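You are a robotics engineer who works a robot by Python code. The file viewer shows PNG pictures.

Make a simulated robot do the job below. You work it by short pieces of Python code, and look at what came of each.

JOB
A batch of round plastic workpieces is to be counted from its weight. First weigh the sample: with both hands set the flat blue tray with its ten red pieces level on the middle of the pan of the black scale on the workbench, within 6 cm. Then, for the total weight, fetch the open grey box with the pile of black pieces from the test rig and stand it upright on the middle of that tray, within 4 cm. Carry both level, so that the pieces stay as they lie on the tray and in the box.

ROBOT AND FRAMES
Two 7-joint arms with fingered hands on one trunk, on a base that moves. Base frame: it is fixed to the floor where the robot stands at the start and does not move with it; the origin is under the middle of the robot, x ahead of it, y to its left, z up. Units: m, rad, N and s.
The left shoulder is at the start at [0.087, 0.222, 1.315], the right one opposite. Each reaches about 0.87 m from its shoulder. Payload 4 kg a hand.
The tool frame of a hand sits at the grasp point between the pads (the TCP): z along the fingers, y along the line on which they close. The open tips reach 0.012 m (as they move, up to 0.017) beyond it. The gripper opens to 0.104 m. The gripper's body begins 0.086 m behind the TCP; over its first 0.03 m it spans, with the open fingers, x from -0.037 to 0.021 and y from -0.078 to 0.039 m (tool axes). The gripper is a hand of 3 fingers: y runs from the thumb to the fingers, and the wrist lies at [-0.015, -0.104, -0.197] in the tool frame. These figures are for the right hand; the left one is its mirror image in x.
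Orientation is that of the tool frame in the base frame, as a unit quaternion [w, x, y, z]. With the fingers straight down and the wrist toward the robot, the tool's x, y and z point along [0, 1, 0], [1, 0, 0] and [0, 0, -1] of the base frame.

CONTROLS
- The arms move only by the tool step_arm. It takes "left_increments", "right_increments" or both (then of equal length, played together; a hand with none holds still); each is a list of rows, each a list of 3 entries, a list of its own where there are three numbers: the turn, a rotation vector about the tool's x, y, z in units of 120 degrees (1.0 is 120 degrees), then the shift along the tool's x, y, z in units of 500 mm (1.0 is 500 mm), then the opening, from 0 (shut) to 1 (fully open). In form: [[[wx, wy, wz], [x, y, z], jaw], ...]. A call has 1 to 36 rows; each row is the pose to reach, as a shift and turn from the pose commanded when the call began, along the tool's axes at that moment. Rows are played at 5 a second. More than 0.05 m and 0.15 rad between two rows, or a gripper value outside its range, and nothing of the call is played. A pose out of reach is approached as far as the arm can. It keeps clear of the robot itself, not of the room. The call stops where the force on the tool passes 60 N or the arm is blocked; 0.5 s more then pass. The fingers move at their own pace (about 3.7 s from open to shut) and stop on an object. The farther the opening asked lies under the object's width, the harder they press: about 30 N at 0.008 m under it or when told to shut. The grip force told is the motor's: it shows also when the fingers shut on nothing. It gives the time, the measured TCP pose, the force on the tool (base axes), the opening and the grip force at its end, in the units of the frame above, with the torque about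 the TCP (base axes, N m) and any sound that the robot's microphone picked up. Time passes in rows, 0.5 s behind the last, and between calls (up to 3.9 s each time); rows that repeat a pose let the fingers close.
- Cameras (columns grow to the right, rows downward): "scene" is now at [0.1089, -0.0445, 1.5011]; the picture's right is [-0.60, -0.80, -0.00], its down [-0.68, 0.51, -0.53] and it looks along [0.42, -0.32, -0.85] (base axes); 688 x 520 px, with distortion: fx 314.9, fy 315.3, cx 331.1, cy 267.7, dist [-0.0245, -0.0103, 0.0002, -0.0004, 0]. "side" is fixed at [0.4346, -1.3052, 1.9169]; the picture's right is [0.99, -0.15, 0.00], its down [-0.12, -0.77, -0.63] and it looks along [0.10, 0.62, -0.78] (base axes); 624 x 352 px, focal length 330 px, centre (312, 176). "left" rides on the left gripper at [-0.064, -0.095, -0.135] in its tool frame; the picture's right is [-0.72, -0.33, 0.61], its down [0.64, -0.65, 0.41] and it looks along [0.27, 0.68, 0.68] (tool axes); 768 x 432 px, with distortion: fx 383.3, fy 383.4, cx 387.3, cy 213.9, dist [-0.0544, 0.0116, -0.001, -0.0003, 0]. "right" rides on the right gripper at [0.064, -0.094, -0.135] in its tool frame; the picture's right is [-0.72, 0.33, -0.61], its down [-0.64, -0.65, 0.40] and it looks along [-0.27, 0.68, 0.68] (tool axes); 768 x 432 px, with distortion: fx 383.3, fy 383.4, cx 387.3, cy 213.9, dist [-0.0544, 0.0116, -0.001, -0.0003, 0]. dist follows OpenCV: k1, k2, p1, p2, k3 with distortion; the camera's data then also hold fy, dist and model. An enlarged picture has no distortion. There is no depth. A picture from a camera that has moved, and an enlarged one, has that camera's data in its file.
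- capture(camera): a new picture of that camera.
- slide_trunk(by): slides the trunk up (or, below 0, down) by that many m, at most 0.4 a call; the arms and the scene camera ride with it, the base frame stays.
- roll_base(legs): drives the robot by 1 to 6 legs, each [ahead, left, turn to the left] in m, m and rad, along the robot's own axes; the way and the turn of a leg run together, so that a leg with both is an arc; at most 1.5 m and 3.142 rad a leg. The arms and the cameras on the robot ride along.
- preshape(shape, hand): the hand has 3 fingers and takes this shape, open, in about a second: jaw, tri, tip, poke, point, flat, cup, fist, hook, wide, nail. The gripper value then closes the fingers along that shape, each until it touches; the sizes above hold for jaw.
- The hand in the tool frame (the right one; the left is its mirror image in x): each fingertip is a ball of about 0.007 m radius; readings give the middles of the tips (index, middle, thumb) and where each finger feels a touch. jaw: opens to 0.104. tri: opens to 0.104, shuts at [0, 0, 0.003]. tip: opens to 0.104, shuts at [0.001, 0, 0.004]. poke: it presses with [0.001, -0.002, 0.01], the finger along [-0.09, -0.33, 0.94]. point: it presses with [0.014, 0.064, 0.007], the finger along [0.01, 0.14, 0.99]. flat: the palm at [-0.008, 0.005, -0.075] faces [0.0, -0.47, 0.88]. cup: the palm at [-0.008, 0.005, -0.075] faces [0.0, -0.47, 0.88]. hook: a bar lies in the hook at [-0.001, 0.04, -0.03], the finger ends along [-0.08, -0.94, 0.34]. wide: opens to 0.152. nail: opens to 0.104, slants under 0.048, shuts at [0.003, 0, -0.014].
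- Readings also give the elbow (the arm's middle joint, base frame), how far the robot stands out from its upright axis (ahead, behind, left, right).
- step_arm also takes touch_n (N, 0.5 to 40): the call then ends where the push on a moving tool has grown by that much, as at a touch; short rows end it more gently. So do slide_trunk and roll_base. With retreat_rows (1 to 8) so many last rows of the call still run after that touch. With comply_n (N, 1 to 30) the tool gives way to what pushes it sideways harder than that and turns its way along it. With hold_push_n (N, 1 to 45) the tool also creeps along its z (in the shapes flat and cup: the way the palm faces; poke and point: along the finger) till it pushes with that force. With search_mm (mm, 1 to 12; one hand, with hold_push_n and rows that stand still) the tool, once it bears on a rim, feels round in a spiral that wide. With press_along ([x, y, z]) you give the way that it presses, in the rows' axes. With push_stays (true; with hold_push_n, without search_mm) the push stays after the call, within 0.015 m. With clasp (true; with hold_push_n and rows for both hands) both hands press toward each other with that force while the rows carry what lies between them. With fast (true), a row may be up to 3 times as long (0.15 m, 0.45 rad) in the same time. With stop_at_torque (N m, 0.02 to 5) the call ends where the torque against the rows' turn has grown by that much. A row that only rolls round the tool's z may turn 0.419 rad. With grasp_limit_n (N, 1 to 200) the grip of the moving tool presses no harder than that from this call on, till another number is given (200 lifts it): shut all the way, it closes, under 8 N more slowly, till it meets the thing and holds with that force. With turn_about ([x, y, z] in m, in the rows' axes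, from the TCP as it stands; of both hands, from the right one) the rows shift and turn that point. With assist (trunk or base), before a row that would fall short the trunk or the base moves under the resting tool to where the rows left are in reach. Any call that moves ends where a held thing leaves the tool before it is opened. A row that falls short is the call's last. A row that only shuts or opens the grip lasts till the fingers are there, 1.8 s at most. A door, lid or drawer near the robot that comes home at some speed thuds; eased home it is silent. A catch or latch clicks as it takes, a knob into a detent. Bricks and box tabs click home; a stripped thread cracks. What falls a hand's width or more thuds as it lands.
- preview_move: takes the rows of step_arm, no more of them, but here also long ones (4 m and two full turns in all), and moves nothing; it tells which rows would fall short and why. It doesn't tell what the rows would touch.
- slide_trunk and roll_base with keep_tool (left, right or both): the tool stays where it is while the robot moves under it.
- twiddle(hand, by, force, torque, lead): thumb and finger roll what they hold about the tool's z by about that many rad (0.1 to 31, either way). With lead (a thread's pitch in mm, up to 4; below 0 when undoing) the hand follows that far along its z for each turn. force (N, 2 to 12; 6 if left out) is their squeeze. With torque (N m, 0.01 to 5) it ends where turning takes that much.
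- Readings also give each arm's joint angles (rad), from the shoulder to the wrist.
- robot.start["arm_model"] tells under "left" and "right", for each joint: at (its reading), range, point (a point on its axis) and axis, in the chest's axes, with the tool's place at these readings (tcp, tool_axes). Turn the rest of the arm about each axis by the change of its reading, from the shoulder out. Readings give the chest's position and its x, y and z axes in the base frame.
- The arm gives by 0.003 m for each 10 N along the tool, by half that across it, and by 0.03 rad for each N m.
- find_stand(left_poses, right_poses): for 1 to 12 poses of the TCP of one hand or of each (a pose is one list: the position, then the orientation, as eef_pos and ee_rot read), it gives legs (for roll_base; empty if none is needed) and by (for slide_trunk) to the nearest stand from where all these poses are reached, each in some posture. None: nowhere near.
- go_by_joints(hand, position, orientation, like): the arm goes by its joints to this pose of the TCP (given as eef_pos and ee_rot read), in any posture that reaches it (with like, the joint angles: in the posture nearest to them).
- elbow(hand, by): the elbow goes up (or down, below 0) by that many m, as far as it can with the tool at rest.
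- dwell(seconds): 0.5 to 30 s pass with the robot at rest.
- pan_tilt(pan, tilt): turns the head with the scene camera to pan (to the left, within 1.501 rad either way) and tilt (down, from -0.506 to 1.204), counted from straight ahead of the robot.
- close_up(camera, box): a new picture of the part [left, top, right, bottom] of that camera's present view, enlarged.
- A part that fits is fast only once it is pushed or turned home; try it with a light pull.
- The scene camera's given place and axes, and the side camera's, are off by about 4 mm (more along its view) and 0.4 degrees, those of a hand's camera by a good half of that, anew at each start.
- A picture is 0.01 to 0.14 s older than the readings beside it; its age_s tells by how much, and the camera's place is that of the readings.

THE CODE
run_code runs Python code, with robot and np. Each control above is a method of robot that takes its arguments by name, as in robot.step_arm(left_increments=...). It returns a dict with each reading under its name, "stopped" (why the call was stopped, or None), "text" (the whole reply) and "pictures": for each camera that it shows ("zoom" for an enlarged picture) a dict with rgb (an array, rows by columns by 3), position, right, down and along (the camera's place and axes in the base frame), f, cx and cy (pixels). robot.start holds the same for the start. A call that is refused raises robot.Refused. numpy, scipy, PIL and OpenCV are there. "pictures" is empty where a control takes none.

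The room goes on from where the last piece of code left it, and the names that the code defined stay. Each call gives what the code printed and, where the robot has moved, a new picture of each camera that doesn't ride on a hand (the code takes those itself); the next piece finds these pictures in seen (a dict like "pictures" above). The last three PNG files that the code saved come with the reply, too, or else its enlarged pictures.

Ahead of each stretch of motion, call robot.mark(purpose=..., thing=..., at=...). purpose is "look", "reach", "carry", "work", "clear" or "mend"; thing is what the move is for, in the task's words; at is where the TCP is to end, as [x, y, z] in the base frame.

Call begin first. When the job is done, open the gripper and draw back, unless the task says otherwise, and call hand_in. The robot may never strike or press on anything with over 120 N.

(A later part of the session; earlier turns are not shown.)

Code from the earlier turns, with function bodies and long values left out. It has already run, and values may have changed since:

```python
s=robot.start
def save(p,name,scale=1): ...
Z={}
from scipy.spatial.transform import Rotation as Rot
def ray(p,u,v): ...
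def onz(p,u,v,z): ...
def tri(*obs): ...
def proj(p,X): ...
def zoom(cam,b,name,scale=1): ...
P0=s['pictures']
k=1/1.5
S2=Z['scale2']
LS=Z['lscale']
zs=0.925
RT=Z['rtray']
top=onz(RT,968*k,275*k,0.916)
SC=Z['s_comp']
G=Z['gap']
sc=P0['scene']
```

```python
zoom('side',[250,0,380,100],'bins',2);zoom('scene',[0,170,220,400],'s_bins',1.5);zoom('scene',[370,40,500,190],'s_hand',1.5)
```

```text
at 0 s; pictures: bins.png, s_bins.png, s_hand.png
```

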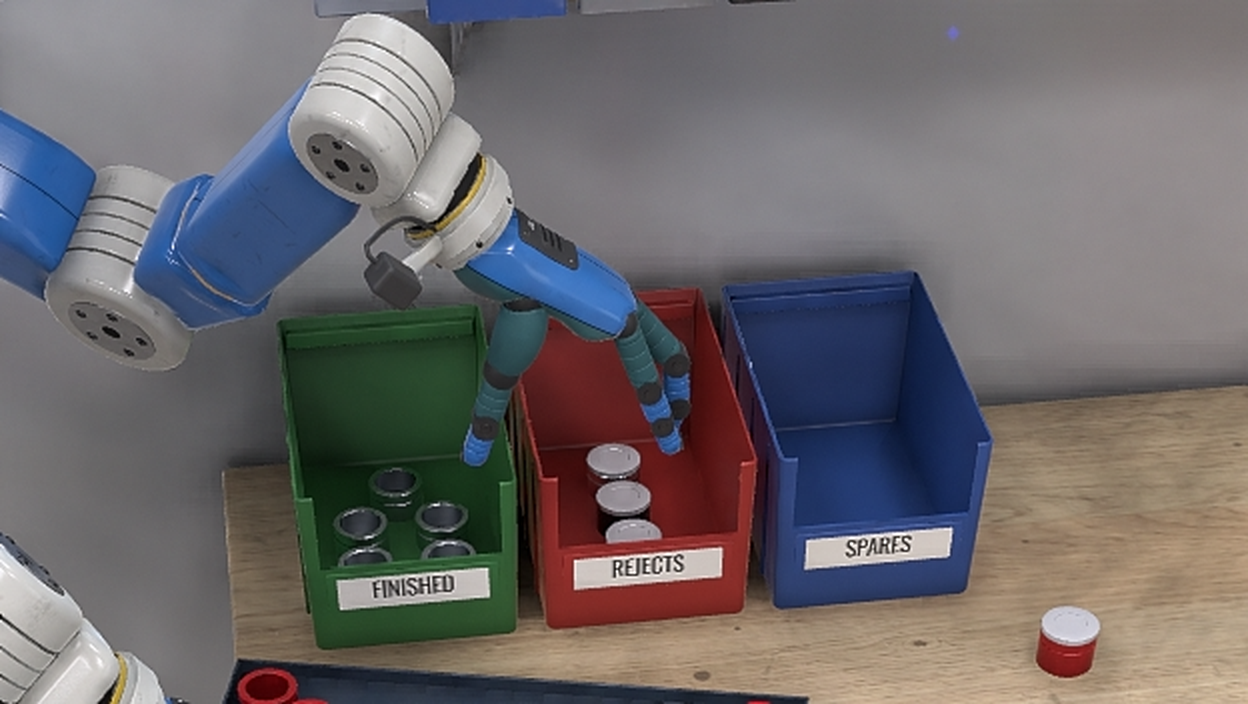

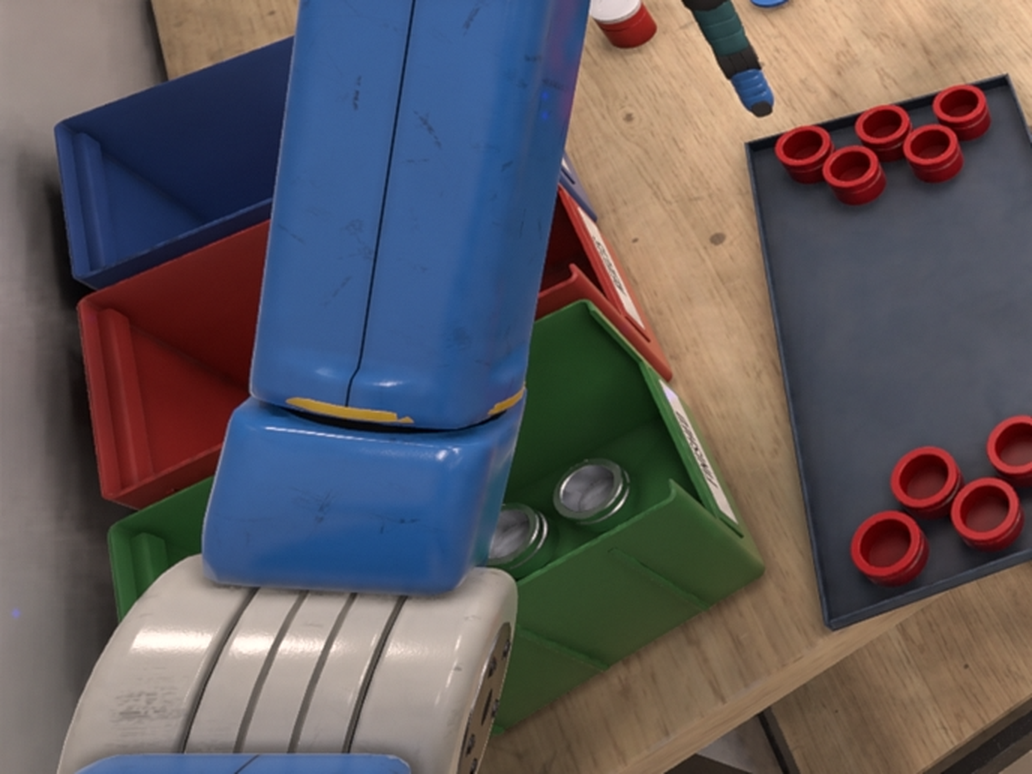

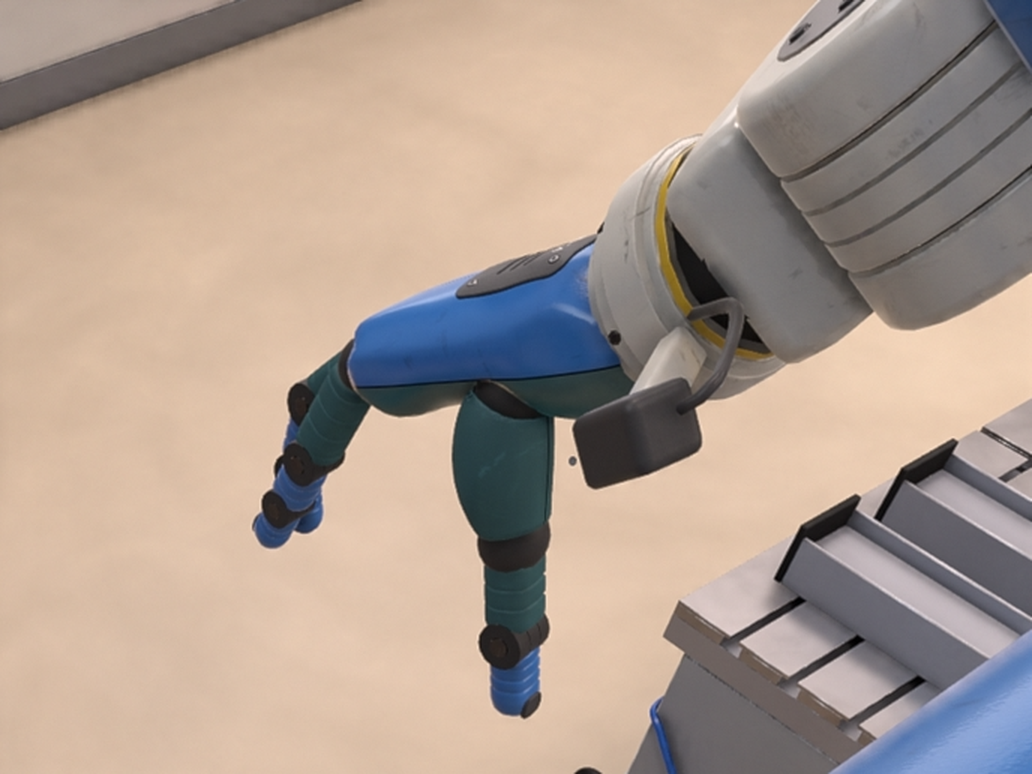

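```python
B=Z['bins'];SB=Z['s_bins']
print('green front top L',tri((B,300/2,498/2),(SB,680*k,491*k)),'R',tri((B,514/2,481/2),(SB,583*k,299*k)))
print('green bottom',tri((B,317/2,647/2),(SB,765*k,570*k)),'back top',tri((B,278/2,321/2),(SB,110*k,527*k)),tri((B,917/2,272/2),(SB,55*k,126*k)))
AM=s['arm_model']
def fk(side,q,full=False):
    m=AM[side];R=np.eye(3);t=np.zeros(3);pts=[]
    for i in range(7):
        a=np.array(m['axis'][i]);p=np.array(m['point'][i]);pts.append(R@p+t)
        Ri=Rot.from_rotvec(a/np.linalg.norm(a)*(q[i]-m['at'][i])).as_matrix()
        t=R@(p-Ri@p)+t;R=R@Ri
    pos=R@np.array(m['tcp'])+t;Rt=R@np.array(m['tool_axes']).T
    return (pos,Rt,np.array(pts)) if full else (pos,Rt)
def q2R(q): return Rot.from_quat([q[1],q[2],q[3],q[0]]).as_matrix()
def R2q(R):
    q=Rot.from_matrix(R).as_quat();return [float(q[3]),float(q[0]),float(q[1]),float(q[2])]
from scipy.optimize import least_squares
def ik(side,pos,R,q0,chest,Rc=np.eye(3),w=0.003):
    pl=Rc.T@(np.array(pos)-chest);Rl=Rc.T@R;rg=np.array(AM[side]['range']);q0=np.clip(q0,rg[:,0]+1e-3,rg[:,1]-1e-3)
    def f(q):
        p,Rr=fk(side,q);return np.r_[p-pl,0.3*Rot.from_matrix(Rr@Rl.T).as_rotvec(),w*(q-q0)]
    r=least_squares(f,q0,bounds=(rg[:,0],rg[:,1]))
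    return r.x,np.linalg.norm(r.fun[:6]),(Rc@fk(side,r.x,True)[2].T).T+chest
def Rdown(yaw):
    y=np.array([np.cos(yaw),np.sin(yaw),0]);z=np.array([0,0,-1.]);return np.stack([np.cross(y,z),y,z],1)
C=np.array([[0.7134,-0.2492],[0.7669,-0.0497],[0.3850,0.0567],[0.329,-0.1426]])
tc=C.mean(0);ax=(C[0]+C[1]-C[2]-C[3])/2;th=np.arctan2(ax[1],ax[0]);print(tc,np.linalg.norm(ax),np.degrees(th),np.linalg.norm(C[1]-C[0]),np.linalg.norm(C[2]-C[3]))
gl=np.r_[(C[1]+C[2])/2,0.916];gr=np.r_[(C[0]+C[3])/2,0.916];print(gl,gr)
RL=Rdown(th-np.pi/2);RR=Rdown(th+np.pi/2)
print('left cam',gl+RL@[-0.064,-0.095,-0.135])
ch=np.array(s['chest position'])
rng=np.random.default_rng(0)
for side,g,R in(('left',gl,RL),('right',gr,RR)):
    print(side);out=[]
    rg=np.array(AM[side]['range'])
    for i in range(30):
        q,e,pts=ik(side,g,R,rng.uniform(rg[:,0],rg[:,1]) if i else np.array(s[side+'_joint angles']),ch)
        if e<0.002: print(i,q.round(2),pts[3].round(2))
```

```text
green front top L (array([0.4393, 0.0685, 1.0289]), [0.0006, 0.0006]) R (array([0.5841, 0.0701, 1.0283]), [0.0011, 0.0011])
green bottom (array([0.4409, 0.0736, 0.9073]), [0.0016, 0.0016]) back top (array([0.455 , 0.2007, 1.1173]), [0.0349, 0.0349]) (array([0.9157, 0.2953, 1.0291]), [0.0008, 0.0008])
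[ 0.548575 -0.0962  ] 0.397675964196983 -15.533751297690495 0.2065490256573485 0.20701809099689816
[0.57595 0.0035  0.916  ] [ 0.5212 -0.1959  0.916 ]
left cam [0.5397293 0.1121695 1.051    ]
left
0 [ 0.75  0.09 -0.24  1.06  0.94 -1.63 -1.38] [0.32 0.21 1.09]
1 [ 1.72  0.27 -2.57  1.06  0.52  0.82  1.03] [0.41 0.19 1.34]
3 [ 1.7  -0.37  2.53  1.06 -1.31 -1.41 -2.38] [0.35 0.04 1.29]
4 [ 0.82  0.26 -0.56  1.06 -1.88  1.46  1.84] [0.34 0.25 1.11]
5 [ 1.72 -0.35  2.57  1.06 -1.34 -1.39 -2.38] [0.36 0.04 1.29]
6 [ 1.66  0.34 -2.41  1.07 -2.86 -0.78 -1.99] [0.41 0.21 1.33]
7 [ 1.67  0.34 -2.42  1.07 -2.84 -0.78 -2.  ] [0.41 0.21 1.33]
8 [ 1.66  0.34 -2.41  1.07 -2.86 -0.78 -1.99] [0.41 0.21 1.33]
10 [ 0.88  0.34 -0.73  1.06  1.43 -1.36 -1.28] [0.35 0.27 1.13]
11 [ 1.38  0.52 -1.79  1.08 -0.62  0.84  1.62] [0.4  0.28 1.27]
17 [ 0.8   0.23 -0.5   1.06  1.2  -1.49 -1.31] [0.33 0.25 1.11]
18 [ 0.74  0.06 -0.2   1.06  0.9  -1.65 -1.4 ] [0.32 0.21 1.09]
19 [ 1.63  0.38 -2.32  1.07  0.14  0.77  1.23] [0.41 0.22 1.33]
20 [ 1.72  0.27 -2.57  1.06 -2.62 -0.82 -2.11] [0.41 0.19 1.34]
21 [ 1.72 -0.35  2.57  1.06  1.8   1.39  0.76] [0.36 0.04 1.29]
23 [ 0.74  0.04 -0.16  1.06  0.85 -1.67 -1.42] [0.31 0.2  1.09]
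25 [ 1.31  0.53 -1.64  1.08 -0.8   0.89  1.7 ] [0.4  0.29 1.25]
27 [ 0.78  0.17 -0.4   1.06 -2.04  1.55  1.81] [0.33 0.23 1.1 ]
28 [ 0.75 -0.19  0.23  1.06 -2.71  1.8   1.54] [0.3  0.14 1.09]
right
0 [ 1.04  1.17 -1.5   1.67 -1.12  0.57  2.16] [ 0.29 -0.47  1.27]
1 [ 0.35  0.69 -0.34  1.65 -1.87  1.32  2.24] [ 0.21 -0.41  1.08]
2 [ 0.85  1.14 -1.23  1.67 -1.3   0.7   2.25] [ 0.27 -0.48  1.24]
4 [ 0.62  1.04 -0.89  1.66  1.64 -0.89 -0.85] [ 0.25 -0.47  1.19]
6 [ 1.63  0.98 -2.38  1.66  0.28  0.34  1.11] [ 0.35 -0.4   1.38]
7 [ 1.73 -0.2   2.57  1.65  2.03  1.46  0.53] [ 0.38 -0.08  1.31]
8 [ 0.77  1.11 -1.12  1.67  1.77 -0.76 -0.87] [ 0.26 -0.48  1.22]
9 [ 1.63  0.98 -2.38  1.66 -2.86 -0.34 -2.03] [ 0.35 -0.4   1.38]
11 [ 0.33  0.62 -0.26  1.65 -1.93  1.39  2.21] [ 0.2  -0.4   1.07]
12 [ 1.73 -0.2   2.57  1.65  2.04  1.46  0.52] [ 0.38 -0.08  1.31]
13 [ 1.63  0.98 -2.38  1.66 -2.86 -0.34 -2.03] [ 0.35 -0.4   1.38]
15 [ 1.5  -0.4   2.18  1.66  2.29  1.7   0.68] [ 0.35 -0.05  1.24]
16 [ 1.14  1.17 -1.64  1.67  2.13 -0.51 -1.04] [ 0.3  -0.46  1.29]
17 [ 1.73  0.87 -2.57  1.65  0.71  0.4   0.77] [ 0.37 -0.36  1.4 ]
18 [ 1.63  0.98 -2.38  1.66 -2.86 -0.34 -2.03] [ 0.35 -0.4   1.38]
20 [ 0.94  1.16 -1.37  1.67 -1.22  0.63  2.21] [ 0.28 -0.47  1.26]
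21 [ 1.44  1.1  -2.08  1.67 -0.43  0.35  1.68] [ 0.33 -0.43  1.34]
23 [ 1.73  0.87 -2.57  1.65 -2.43 -0.4  -2.37] [ 0.37 -0.36  1.4 ]
25 [ 0.31  0.13  0.2   1.65  0.74 -1.79 -1.2 ] [ 0.2  -0.27  1.02]
27 [ 1.6   1.01 -2.33  1.66  0.14  0.33  1.22] [ 0.35 -0.41  1.37]
28 [ 0.34  0.65 -0.29  1.65  1.23 -1.36 -0.92] [ 0.21 -0.4   1.07]
at 0 s; pictures: none, as the robot has not moved
```

```python
L=dict(s)
def upd(r,show=True):
    L.update({a:b for a,b in r.items() if a!='pictures'})
    if show: print(r['text'])
    return r
def pose(side): return np.array(L[side+'_eef_pos'],float),q2R(L[side+'_ee_rot'])
def torows(p0,R0,path):
    return [[(Rot.from_matrix(R0.T@R).as_rotvec()/np.radians(120)).tolist(),(R0.T@(np.array(p)-p0)/0.5).tolist(),float(j)] for p,R,j in path]
def ease(n,a=0.3):
    t=np.linspace(0,1,2001);v=np.minimum(1,np.minimum(t,1-t)/a);v=0.5-0.5*np.cos(np.pi*v);c=np.cumsum(v);c/=c[-1]
    return np.interp(np.arange(1,n+1)/n,t,c)
def slerp(R0,R1,u): return R0@Rot.from_rotvec(u*Rot.from_matrix(R0.T@R1).as_rotvec()).as_matrix()
def bez(P,u):
    P=[np.array(p,float) for p in P]
    while len(P)>1: P=[a*(1-u)+b*u for a,b in zip(P,P[1:])]
    return P[0]
def mkrows(side,pts,R1,j,n,j0=None):
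    p0,R0=pose(side)
    if R1 is None: R1=R0
    return torows(p0,R0,[(bez([p0]+list(pts),u),slerp(R0,R1,u),j if j0 is None else j0+(j-j0)*u) for u in ease(n)])
ea=np.array([np.cos(th),np.sin(th),0])
GL=gl+0.05*ea;GR=gr-0.05*ea
robot.mark(purpose='reach',thing='flat blue tray',at=GR.tolist())
upd(robot.roll_base(legs=[[0.06,-0.09,0]]),False)
r=upd(robot.pan_tilt(pan=0,tilt=0.95))
```

```text
time: 3.3
left_eef_pos: [0.6679, -0.1559, 1.1351]
left_ee_rot: [-0.001, 0.708, 0.706, 0.0]
left_ft_force: [0.1, 0.0, -0.1]
left_torque: [0.02, 0.0, 0.0]
left_finger_gap: 0.1033
left_gripper_force: 0.0
left_shape: jaw
left_fingertips: [[-0.0053, 0.0585, 0.0027], [0.0113, 0.0585, 0.0039], [0.0006, -0.0592, 0.0025]]
left_joint angles: [0.981, 0.014, -0.471, 1.574, 0.11, -1.861, 0.754]
left_elbow: [0.4167, 0.0753, 1.145]
right_eef_pos: [0.4594, -0.5386, 1.1288]
right_ee_rot: [-0.001, 0.707, 0.707, 0.0]
right_ft_force: [0.8, -0.5, 0.0]
right_torque: [-0.01, 0.03, 0.01]
right_finger_gap: 0.1039
right_gripper_force: 0.2
right_shape: jaw
right_fingertips: [[0.0059, 0.058, 0.0028], [-0.0114, 0.0583, 0.0037], [0.0, -0.0587, 0.002]]
right_joint angles: [0.066, 2.564, -0.731, 2.274, 0.328, 0.066, 1.934]
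right_elbow: [0.141, -0.5076, 1.5661]
trunk travel left (down, up): [-0.721, 0.219]
robot x, y, heading: [0.0597, -0.0904, 0.003]
stands out: [0.685, 0.348, 0.296, 0.514]
chest position: [0.0634, -0.0946, 1.3058]
chest axes: [[1.0, -0.0019, -0.0021], [0.0019, 1.0, 0.002], [0.0021, -0.002, 1.0]]
head pan, tilt: [0.002, 0.951]
at 3 s; pictures: scene, side
```

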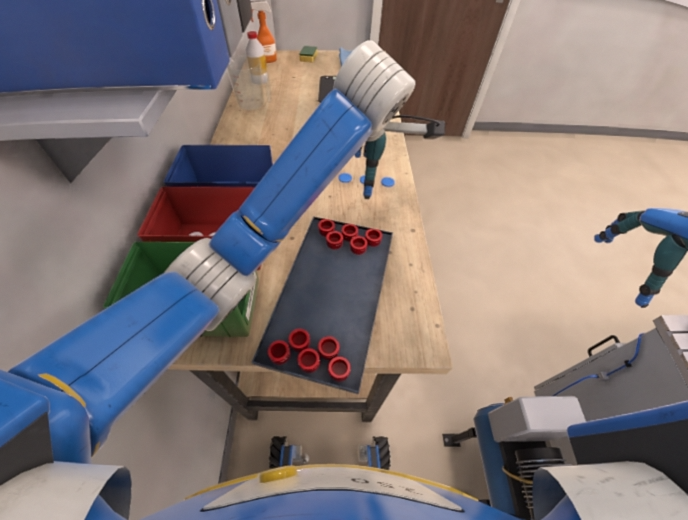

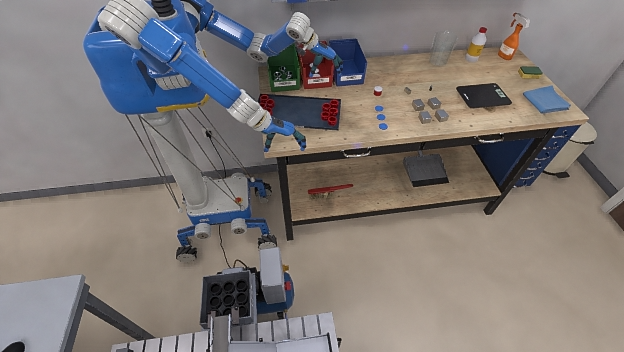

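```python
sc1=seen['scene']
print('shelf',tri((sc1,146,136),(B,315/2,16/2)),'binder',tri((sc1,213,89),(B,430/2,23/2)))
zoom('scene',[240,205,410,400],'s_tray',2)
n=16
rl=mkrows('left',[GL+[-0.01,-0.03,0.13],GL+[0,0,0.05]],RL,0.25,n,1)
rr=mkrows('right',[GR+[0,-0.02,0.15],GR+[0,0,0.05]],RR,0.25,n,1)
print(robot.preview_move(left_increments=rl,right_increments=rr)['text'])
p0,R0=pose('left')
for row in rl[::2]:
    R=R0@Rot.from_rotvec(np.array(row[0])*np.radians(120)).as_matrix();p=p0+R0@np.array(row[1])*.5
    print(p.round(3),(p+R@[0.015,-0.104,-0.197]).round(3))
```

```text
shelf (array([0.4801, 0.0947, 1.3247]), [0.0003, 0.0003]) binder (array([0.5412, 0.0338, 1.3424]), [0.0, 0.0])
right hand would fall short: row 11, 12, 13, 14, 15, 16 (row 11: joint 1, 2 at its end (1 is at the shoulder); short by 0.021 m and 0.087 rad; another posture of the arm reaches the last pose; with assist the robot looks for a place from which the rows are in reach)
left fingertips at the last pose, as now bent (base frame): [[0.602, -0.064, 0.965], [0.618, -0.069, 0.964], [0.639, 0.047, 0.966]]
right fingertips at the last pose, as now bent (base frame): [[0.482, -0.123, 0.964], [0.499, -0.127, 0.963], [0.457, -0.238, 0.965]]
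[ 0.668 -0.155  1.135] [ 0.564 -0.14   1.332]
[ 0.661 -0.14   1.122] [ 0.56  -0.111  1.32 ]
[ 0.646 -0.107  1.094] [ 0.558 -0.05   1.291]
[ 0.634 -0.075  1.063] [0.569 0.007 1.261]
[ 0.627 -0.049  1.033] [0.592 0.05  1.23 ]
[ 0.623 -0.028  1.004] [0.622 0.077 1.201]
[ 0.623 -0.015  0.977] [0.653 0.086 1.174]
[ 0.624 -0.01   0.966] [0.666 0.086 1.163]
at 3 s; pictures: scene, side, s_tray.png
```

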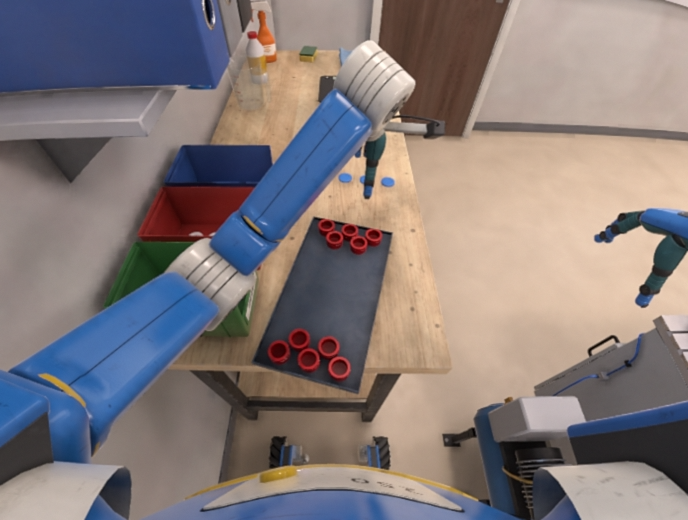

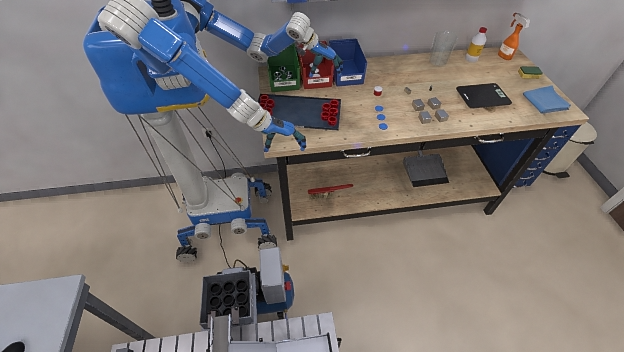

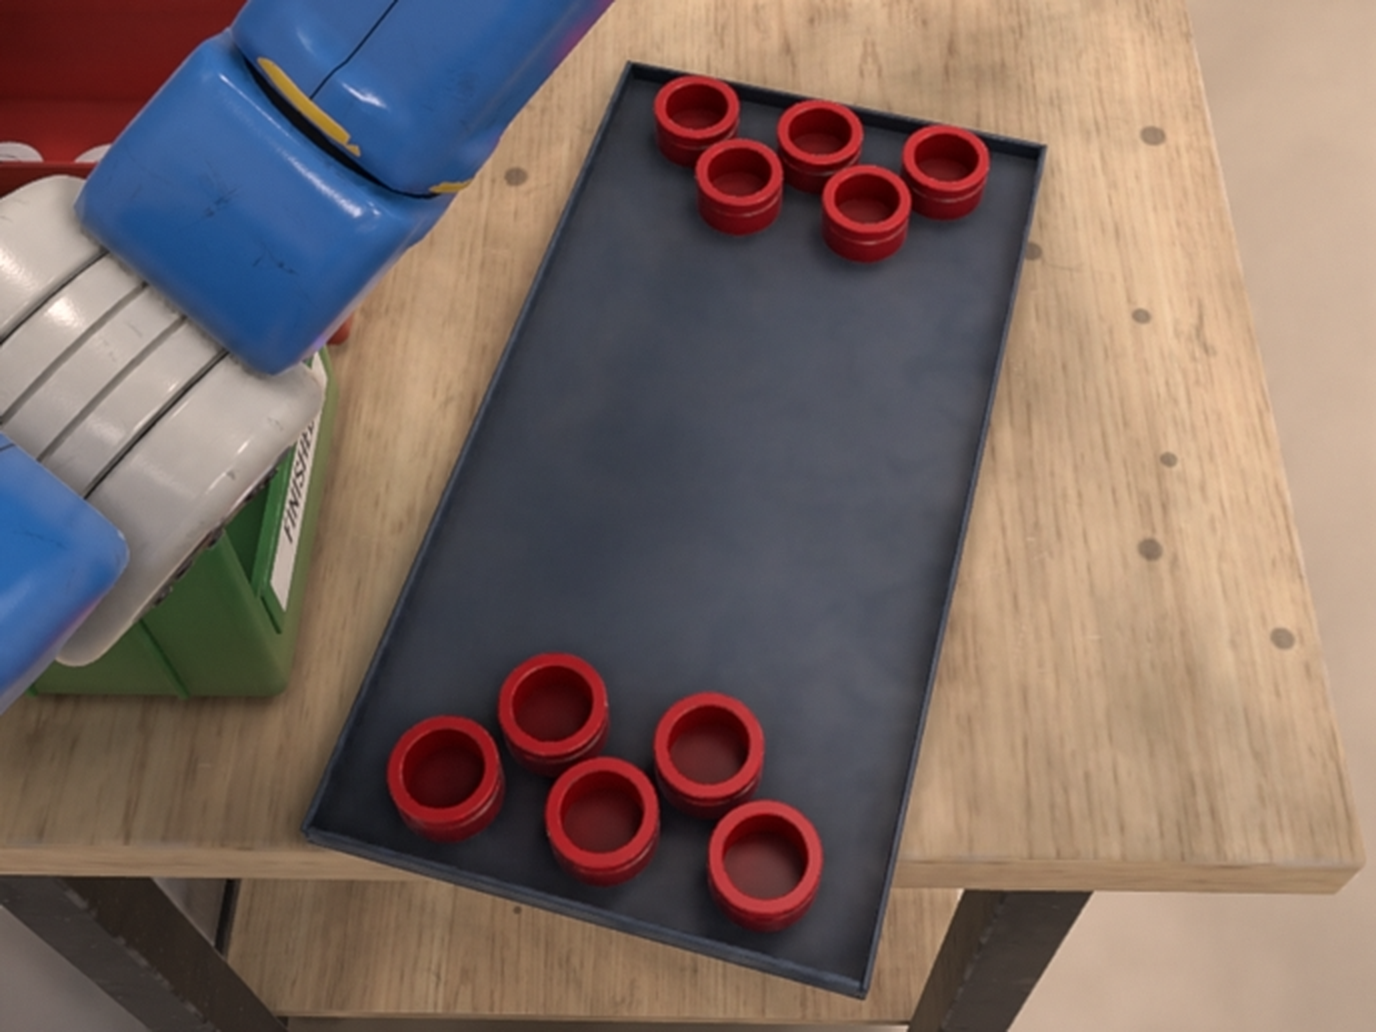

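```python
ST=Z['s_tray']
for u,v in((1046,145),(628,61),(302,829),(866,995)): print(onz(ST,u/2,v/2,0.916).round(4))
ch=np.array(L['chest position']);q0=np.array(L['right_joint angles'])
tgt=GR+[0,-0.02,0.12]
for like in([0.35,0.6,-0.34,1.9,-1.87,1.32,2.24],[0.34,0.6,-0.29,1.9,1.23,-1.36,-0.92]):
    q,e,pts=ik('right',tgt,RR,np.array(like),ch);print(q.round(2),e,pts[3].round(2))
    for u in np.linspace(0,1,7):
        p,R,pt=fk('right',q0+(q-q0)*u,True);print('  ',(p+ch).round(2),R[:,2].round(2),(pt[3]+ch).round(2))
```

```text
[ 0.7123 -0.2484  0.916 ]
[ 0.768  -0.0488  0.916 ]
[0.3856 0.0564 0.916 ]
[ 0.3283 -0.1433  0.916 ]
[ 0.32  0.67 -0.31  2.25 -1.96  1.54  2.77] 3.668970758438496e-05 [ 0.26 -0.5   1.08]
   [ 0.46 -0.54  1.13] [ 0. -0. -1.] [ 0.14 -0.51  1.57]
   [ 0.45 -0.42  1.1 ] [-0.09  0.27 -0.96] [ 0.15 -0.58  1.5 ]
   [ 0.41 -0.34  1.08] [-0.24  0.37 -0.9 ] [ 0.16 -0.62  1.41]
   [ 0.39 -0.29  1.07] [-0.31  0.31 -0.9 ] [ 0.18 -0.64  1.32]
   [ 0.39 -0.26  1.04] [-0.26  0.2  -0.95] [ 0.2  -0.62  1.22]
   [ 0.43 -0.23  1.03] [-0.12  0.09 -0.99] [ 0.23 -0.57  1.14]
   [ 0.47 -0.2   1.04] [-0.  0. -1.] [ 0.26 -0.5   1.08]
[ 0.3   0.63 -0.28  2.24  1.16 -1.58 -0.39] 3.6035595129347566e-05 [ 0.26 -0.49  1.07]
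   [ 0.46 -0.54  1.13] [ 0. -0. -1.] [ 0.14 -0.51  1.57]
   [ 0.51 -0.51  1.1 ] [ 0.14 -0.04 -0.99] [ 0.15 -0.58  1.49]
   [ 0.54 -0.48  1.06] [ 0.18 -0.09 -0.98] [ 0.16 -0.62  1.41]
   [ 0.54 -0.42  1.03] [ 0.14 -0.12 -0.98] [ 0.18 -0.64  1.31]
   [ 0.53 -0.36  1.01] [ 0.05 -0.11 -0.99] [ 0.2  -0.62  1.21]
   [ 0.51 -0.28  1.01] [-0.01 -0.08 -1.  ] [ 0.23 -0.57  1.13]
   [ 0.47 -0.2   1.04] [ 0.  0. -1.] [ 0.26 -0.49  1.07]
at 3 s; pictures: none, as the robot has not moved
```

```python
robot.mark(purpose='reach',thing='flat blue tray',at=GR.tolist())
r=upd(robot.go_by_joints(hand='right',position=tgt.tolist(),orientation=R2q(RR),like=q.tolist()))
n=16
rl=mkrows('left',[GL+[0.0,-0.07,0.09],GL+[0,0,0.04]],RL,0.2,n,1)
rr=mkrows('right',[GR+[0,0,0.04]],RR,0.2,n,1)
print(robot.preview_move(left_increments=rl,right_increments=rr)['text'])
```

```text
time: 8.0
left_eef_pos: [0.6681, -0.156, 1.1353]
left_ee_rot: [-0.001, 0.708, 0.706, 0.0]
left_ft_force: [-0.1, -0.1, -0.4]
left_torque: [0.0, -0.01, 0.0]
left_finger_gap: 0.1033
left_gripper_force: 0.0
left_shape: jaw
left_fingertips: [[-0.0053, 0.0585, 0.0027], [0.0113, 0.0585, 0.0039], [0.0006, -0.0592, 0.0025]]
left_joint angles: [0.983, 0.012, -0.473, 1.573, 0.11, -1.861, 0.754]
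left_elbow: [0.4165, 0.0735, 1.1444]
right_eef_pos: [0.4736, -0.2029, 1.0359]
right_ee_rot: [0.0, 0.135, 0.991, 0.001]
right_ft_force: [-0.1, -0.1, 0.7]
right_torque: [0.01, -0.04, 0.01]
right_finger_gap: 0.1039
right_gripper_force: 0.2
right_shape: jaw
right_fingertips: [[0.0059, 0.058, 0.0028], [-0.0114, 0.0583, 0.0037], [0.0, -0.0587, 0.002]]
right_joint angles: [0.319, 0.663, -0.3, 2.255, 1.175, -1.559, -0.365]
right_elbow: [0.2573, -0.5001, 1.0736]
trunk travel left (down, up): [-0.721, 0.219]
robot x, y, heading: [0.0597, -0.0904, 0.003]
stands out: [0.685, 0.348, 0.297, 0.484]
chest position: [0.0634, -0.0932, 1.3059]
chest axes: [[1.0, -0.0018, -0.0026], [0.0018, 1.0, 0.0012], [0.0025, -0.0012, 1.0]]
head pan, tilt: [0.002, 0.951]
every row is in reach
left fingertips at the last pose, as now bent (base frame): [[0.602, -0.064, 0.954], [0.618, -0.069, 0.953], [0.639, 0.047, 0.955]]
right fingertips at the last pose, as now bent (base frame): [[0.482, -0.125, 0.953], [0.499, -0.128, 0.952], [0.457, -0.239, 0.954]]
at 8 s; pictures: scene, side
```

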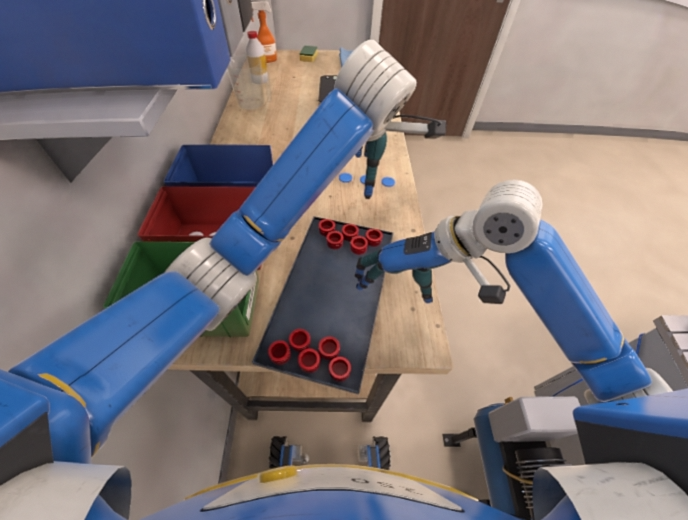

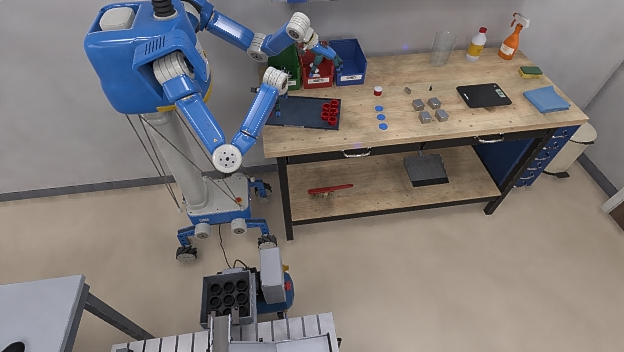

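```python
rl=mkrows('left',[GL+[0.0,-0.07,0.09],GL+[0,0,0.03]],RL,0.15,n,1)
rr=mkrows('right',[GR+[0,0,0.03]],RR,0.15,n,1)
r=upd(robot.step_arm(left_increments=rl,right_increments=rr))
def cap(cam,name=None,scale=1.5):
    p=robot.capture(camera=cam)['pictures'][cam];save(p,(name or cam)+'.png',scale);return p
l1=cap('left');r1=cap('right');zoom('side',[250,20,380,130],'a',2)
```

```text
Traceback (most recent call last):
  File "code15", line 4, in <module>
    r=upd(robot.step_arm(left_increments=rl,right_increments=rr))
          ~~~~~~~~~~~~~~^^^^^^^^^^^^^^^^^^^^^^^^^^^^^^^^^^^^^^^^
Refused: row 5 steps farther than a row can; nothing moved
at 8 s; pictures: scene, side
```

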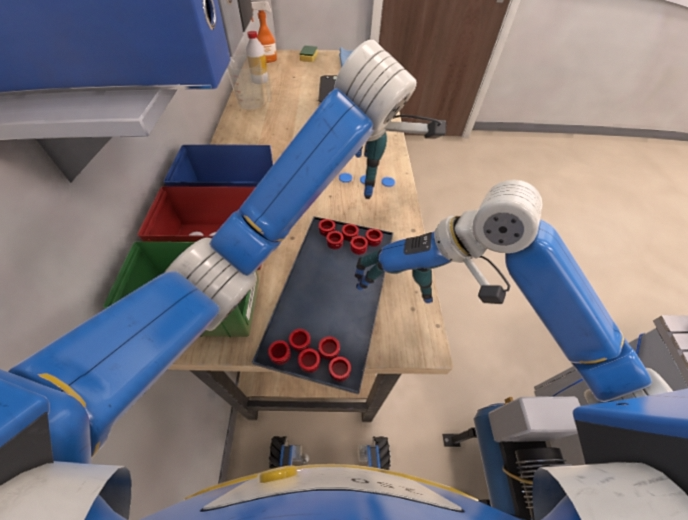

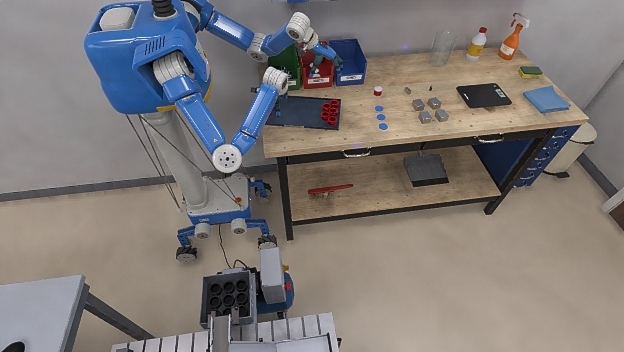

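```python
n=20
rl=mkrows('left',[GL+[0.0,-0.07,0.09],GL+[0,0,0.03]],RL,0.15,n)
rr=mkrows('right',[GR+[0,0,0.03]],RR,0.15,n)
r=upd(robot.step_arm(left_increments=rl,right_increments=rr))
def cap(cam,name=None,scale=1.5):
    p=robot.capture(camera=cam)['pictures'][cam];save(p,(name or cam)+'.png',scale);return p
l1=cap('left');r1=cap('right');zoom('side',[250,20,380,130],'a',2)
```

```text
time: 12.8
left_eef_pos: [0.6225, -0.0097, 0.9483]
left_ee_rot: [0.001, 0.991, -0.135, 0.001]
left_ft_force: [-0.3, -0.5, -0.7]
left_torque: [0.0, 0.02, 0.01]
left_finger_gap: 0.0152
left_gripper_force: 0.0
left_shape: jaw
left_fingertips: [[-0.0057, 0.015, 0.0043], [0.011, 0.0151, 0.0041], [-0.0002, -0.0157, 0.0033]]
left_joint angles: [0.768, 0.517, -0.604, 1.3, 1.45, -1.491, -1.255]
left_elbow: [0.383, 0.2412, 1.1261]
right_eef_pos: [0.4739, -0.1803, 0.9449]
right_ee_rot: [0.0, 0.135, 0.991, 0.0]
right_ft_force: [0.0, 0.1, -0.1]
right_torque: [0.0, -0.01, -0.01]
right_finger_gap: 0.0143
right_gripper_force: 0.0
right_shape: jaw
right_fingertips: [[0.0055, 0.0153, 0.004], [-0.0112, 0.0147, 0.0041], [-0.0003, -0.0157, 0.0029]]
right_joint angles: [0.209, 0.609, -0.452, 2.131, 1.005, -1.377, -0.496]
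right_elbow: [0.2243, -0.4889, 1.0486]
left joints allow a turn about the tool's z of: [1.92, -2.967]
right joints allow a turn about the tool's z of: [2.094, -3.316]
trunk travel left (down, up): [-0.721, 0.219]
robot x, y, heading: [0.0597, -0.0904, 0.003]
stands out: [0.661, 0.348, 0.416, 0.47]
chest position: [0.0629, -0.0911, 1.3046]
chest axes: [[1.0, -0.0019, -0.0024], [0.0019, 1.0, 0.0002], [0.0024, -0.0002, 1.0]]
head pan, tilt: [0.002, 0.951]
at 13 s; pictures: scene, side, left.png, right.png, a.png
```

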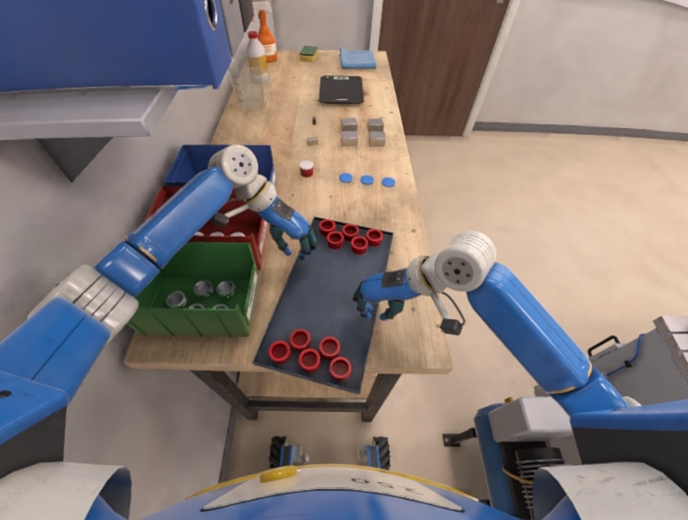

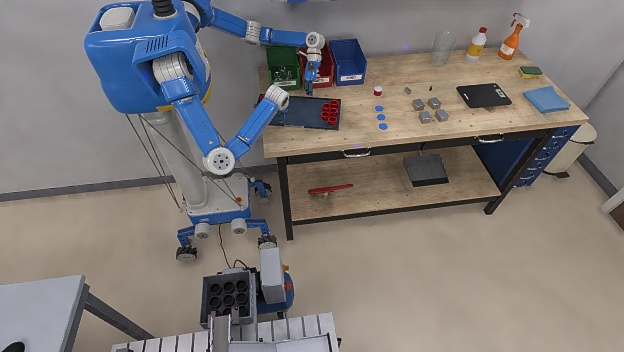

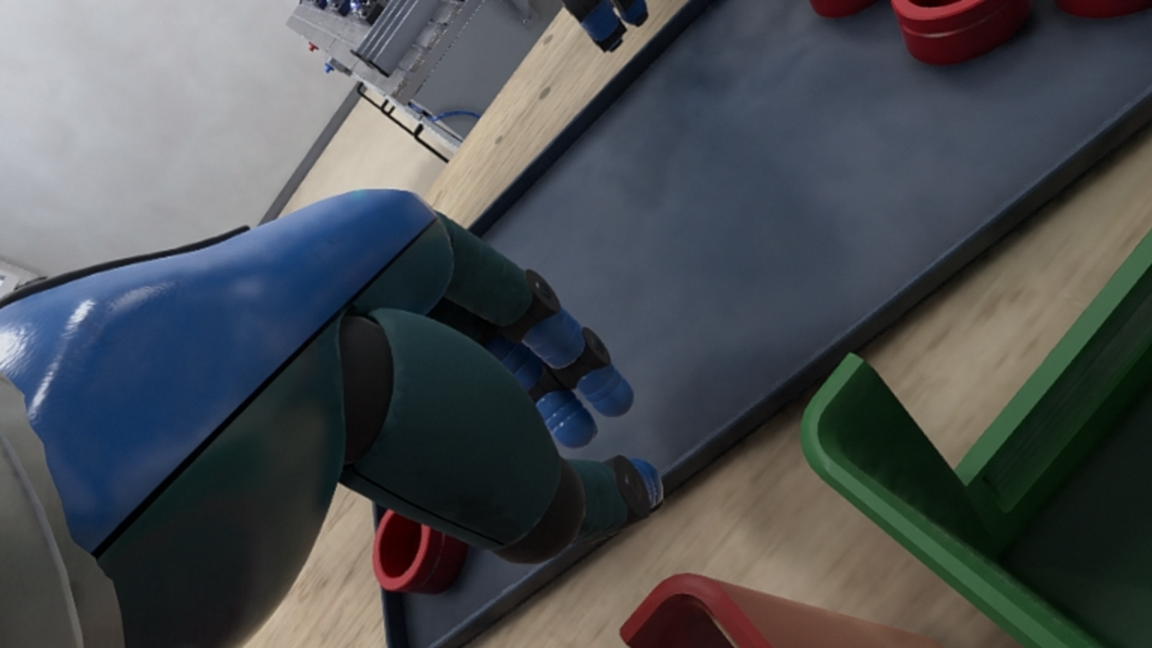

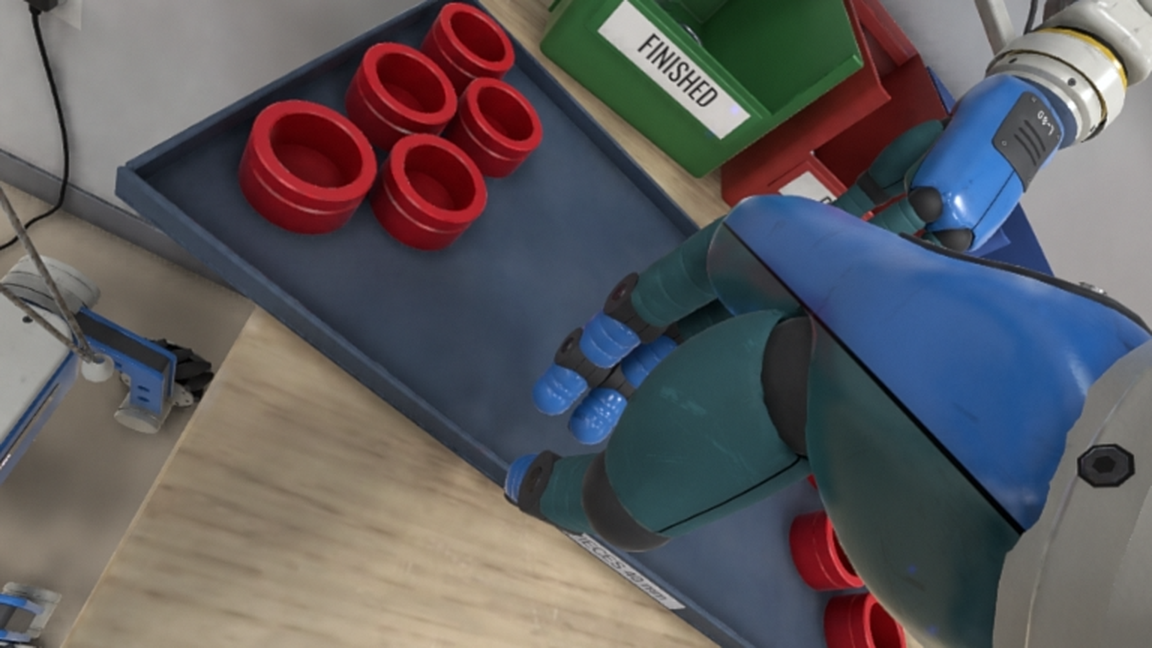

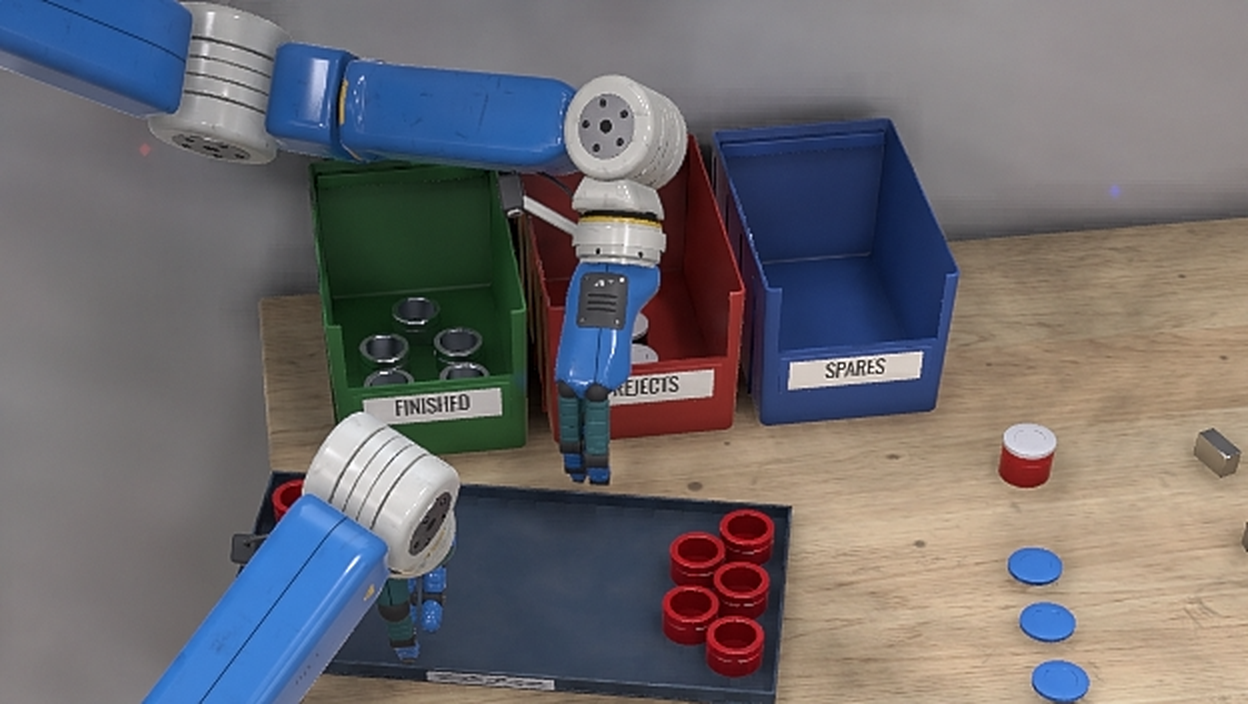

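```python
for side,p in(('left',l1),('right',r1)):
    P,R=pose(side)
    print(side,'tips px',(proj(p,P+(R@np.array(L[side+'_fingertips']).T).T)*1.5).round(0).tolist())
P,R=pose('left')
for z in(.913,.916):
    print(z,[(R.T@(onz(l1,u*k,v*k,z)-P)).round(4) for u,v in((700,447),(900,294),(1100,132),(480,611))])
print('bottom',[(R.T@(onz(l1,u*k,v*k,.903)-P)).round(4) for u,v in((700,470),(900,318))])
P,R=pose('right')
for z in(.913,.916):
    print(z,[(R.T@(onz(r1,u*k,v*k,z)-P)).round(4) for u,v in((122,168),(300,305),(480,445),(740,642))])
print('NR',tri((r1,118*k,168*k),(ST,867/2,992/2),(Z['s_near'],913*k,346*k)))
sc2=seen['scene']
print('bin corner',tri((l1,803*k,440*k),(sc2,252,241),(r1,863*k,62*k)))
print('wall',onz(sc2,227,480,0),onz(sc2,236,412,0),onz(sc2,125,365,.903),onz(sc2,212,140,.903))
zoom('left',[380,200,620,380],'zl',1.5);zoom('right',[200,200,480,420],'zr',1.5);zoom('side',[190,0,330,80],'a',2)
```

```text
left tips px [[605.0, 385.0], [567.0, 416.0], [627.0, 474.0]]
right tips px [[561.0, 390.0], [597.0, 421.0], [541.0, 478.0]]
0.913 [array([-0.0138, -0.0059,  0.0353]), array([-0.0911, -0.0061,  0.0351]), array([-0.1578, -0.005 ,  0.0349]), array([ 0.0953, -0.006 ,  0.0355])]
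0.916 [array([-0.0147, -0.0075,  0.0323]), array([-0.0906, -0.0077,  0.0321]), array([-0.1561, -0.0066,  0.0319]), array([ 0.0924, -0.0076,  0.0325])]
bottom [array([-0.0068, -0.0076,  0.0453]), array([-0.0875, -0.0073,  0.0451])]
0.913 [array([ 0.1443, -0.0032,  0.0319]), array([ 0.084 , -0.0026,  0.0319]), array([ 0.0117, -0.0031,  0.0319]), array([-0.1258, -0.0043,  0.0319])]
0.916 [array([ 0.1429, -0.0049,  0.0289]), array([ 0.0837, -0.0042,  0.0289]), array([ 0.0127, -0.0047,  0.0289]), array([-0.1224, -0.0059,  0.0289])]
NR (array([ 0.3316, -0.1437,  0.9095]), [0.0009, 0.0008, 0.0001])
bin corner (array([0.5895, 0.0696, 1.0227]), [0.0038, 0.0061, 0.0025])
wall [0.21214796 0.32567491 0.        ] [0.46890314 0.33114306 0.        ] [0.38248771 0.30962307 0.903     ] [1.13628   0.3040562 0.903    ]
at 13 s; pictures: zl.png, zr.png, a.png
```

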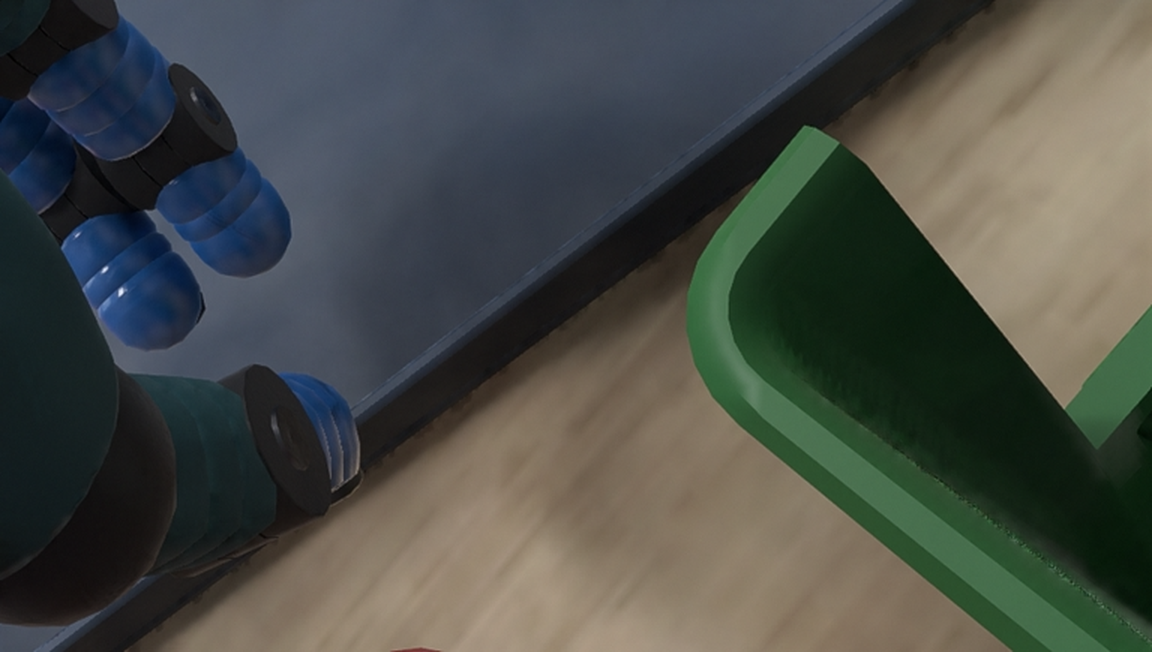

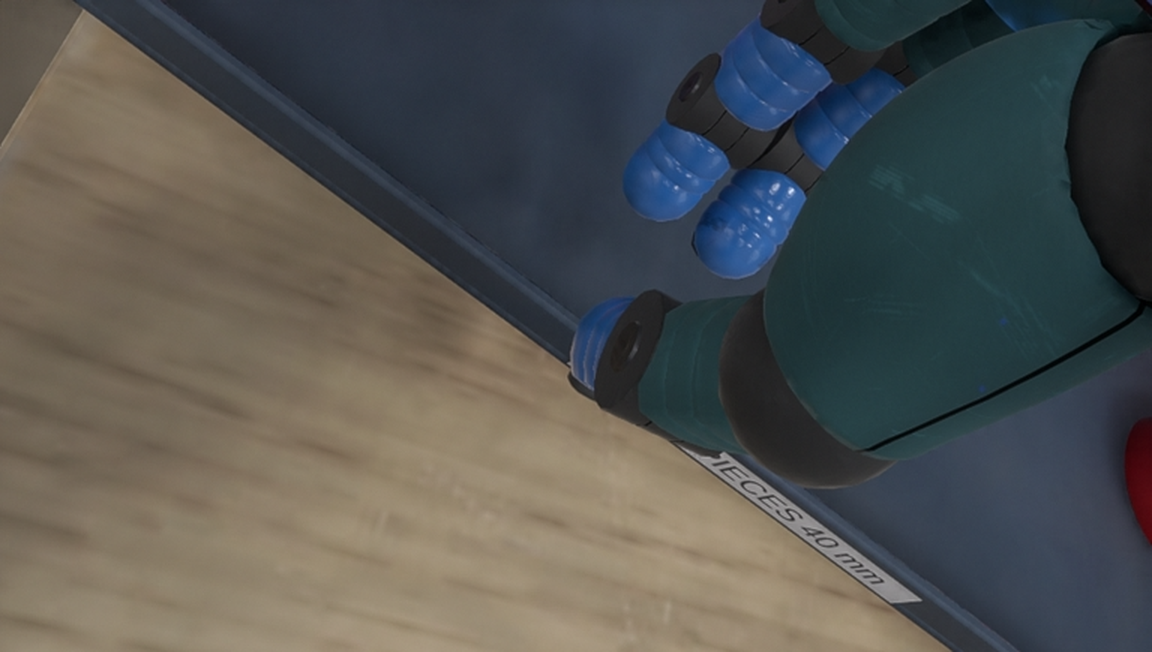

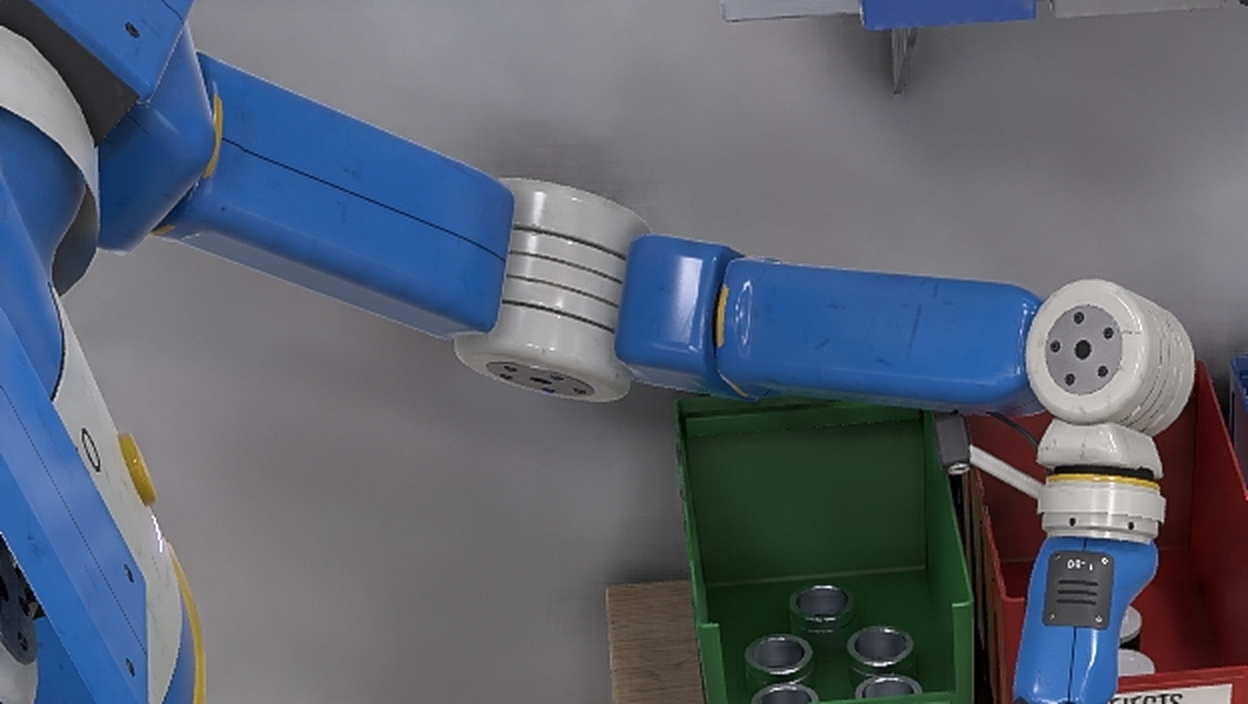

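```python
zoom('right',[60,80,190,180],'zr2',1.5);zoom('left',[280,0,480,170],'zl2',1.5);zoom('left',[220,330,380,432],'zl3',1.5)
```

```text
at 13 s; pictures: zr2.png, zl2.png, zl3.png
```

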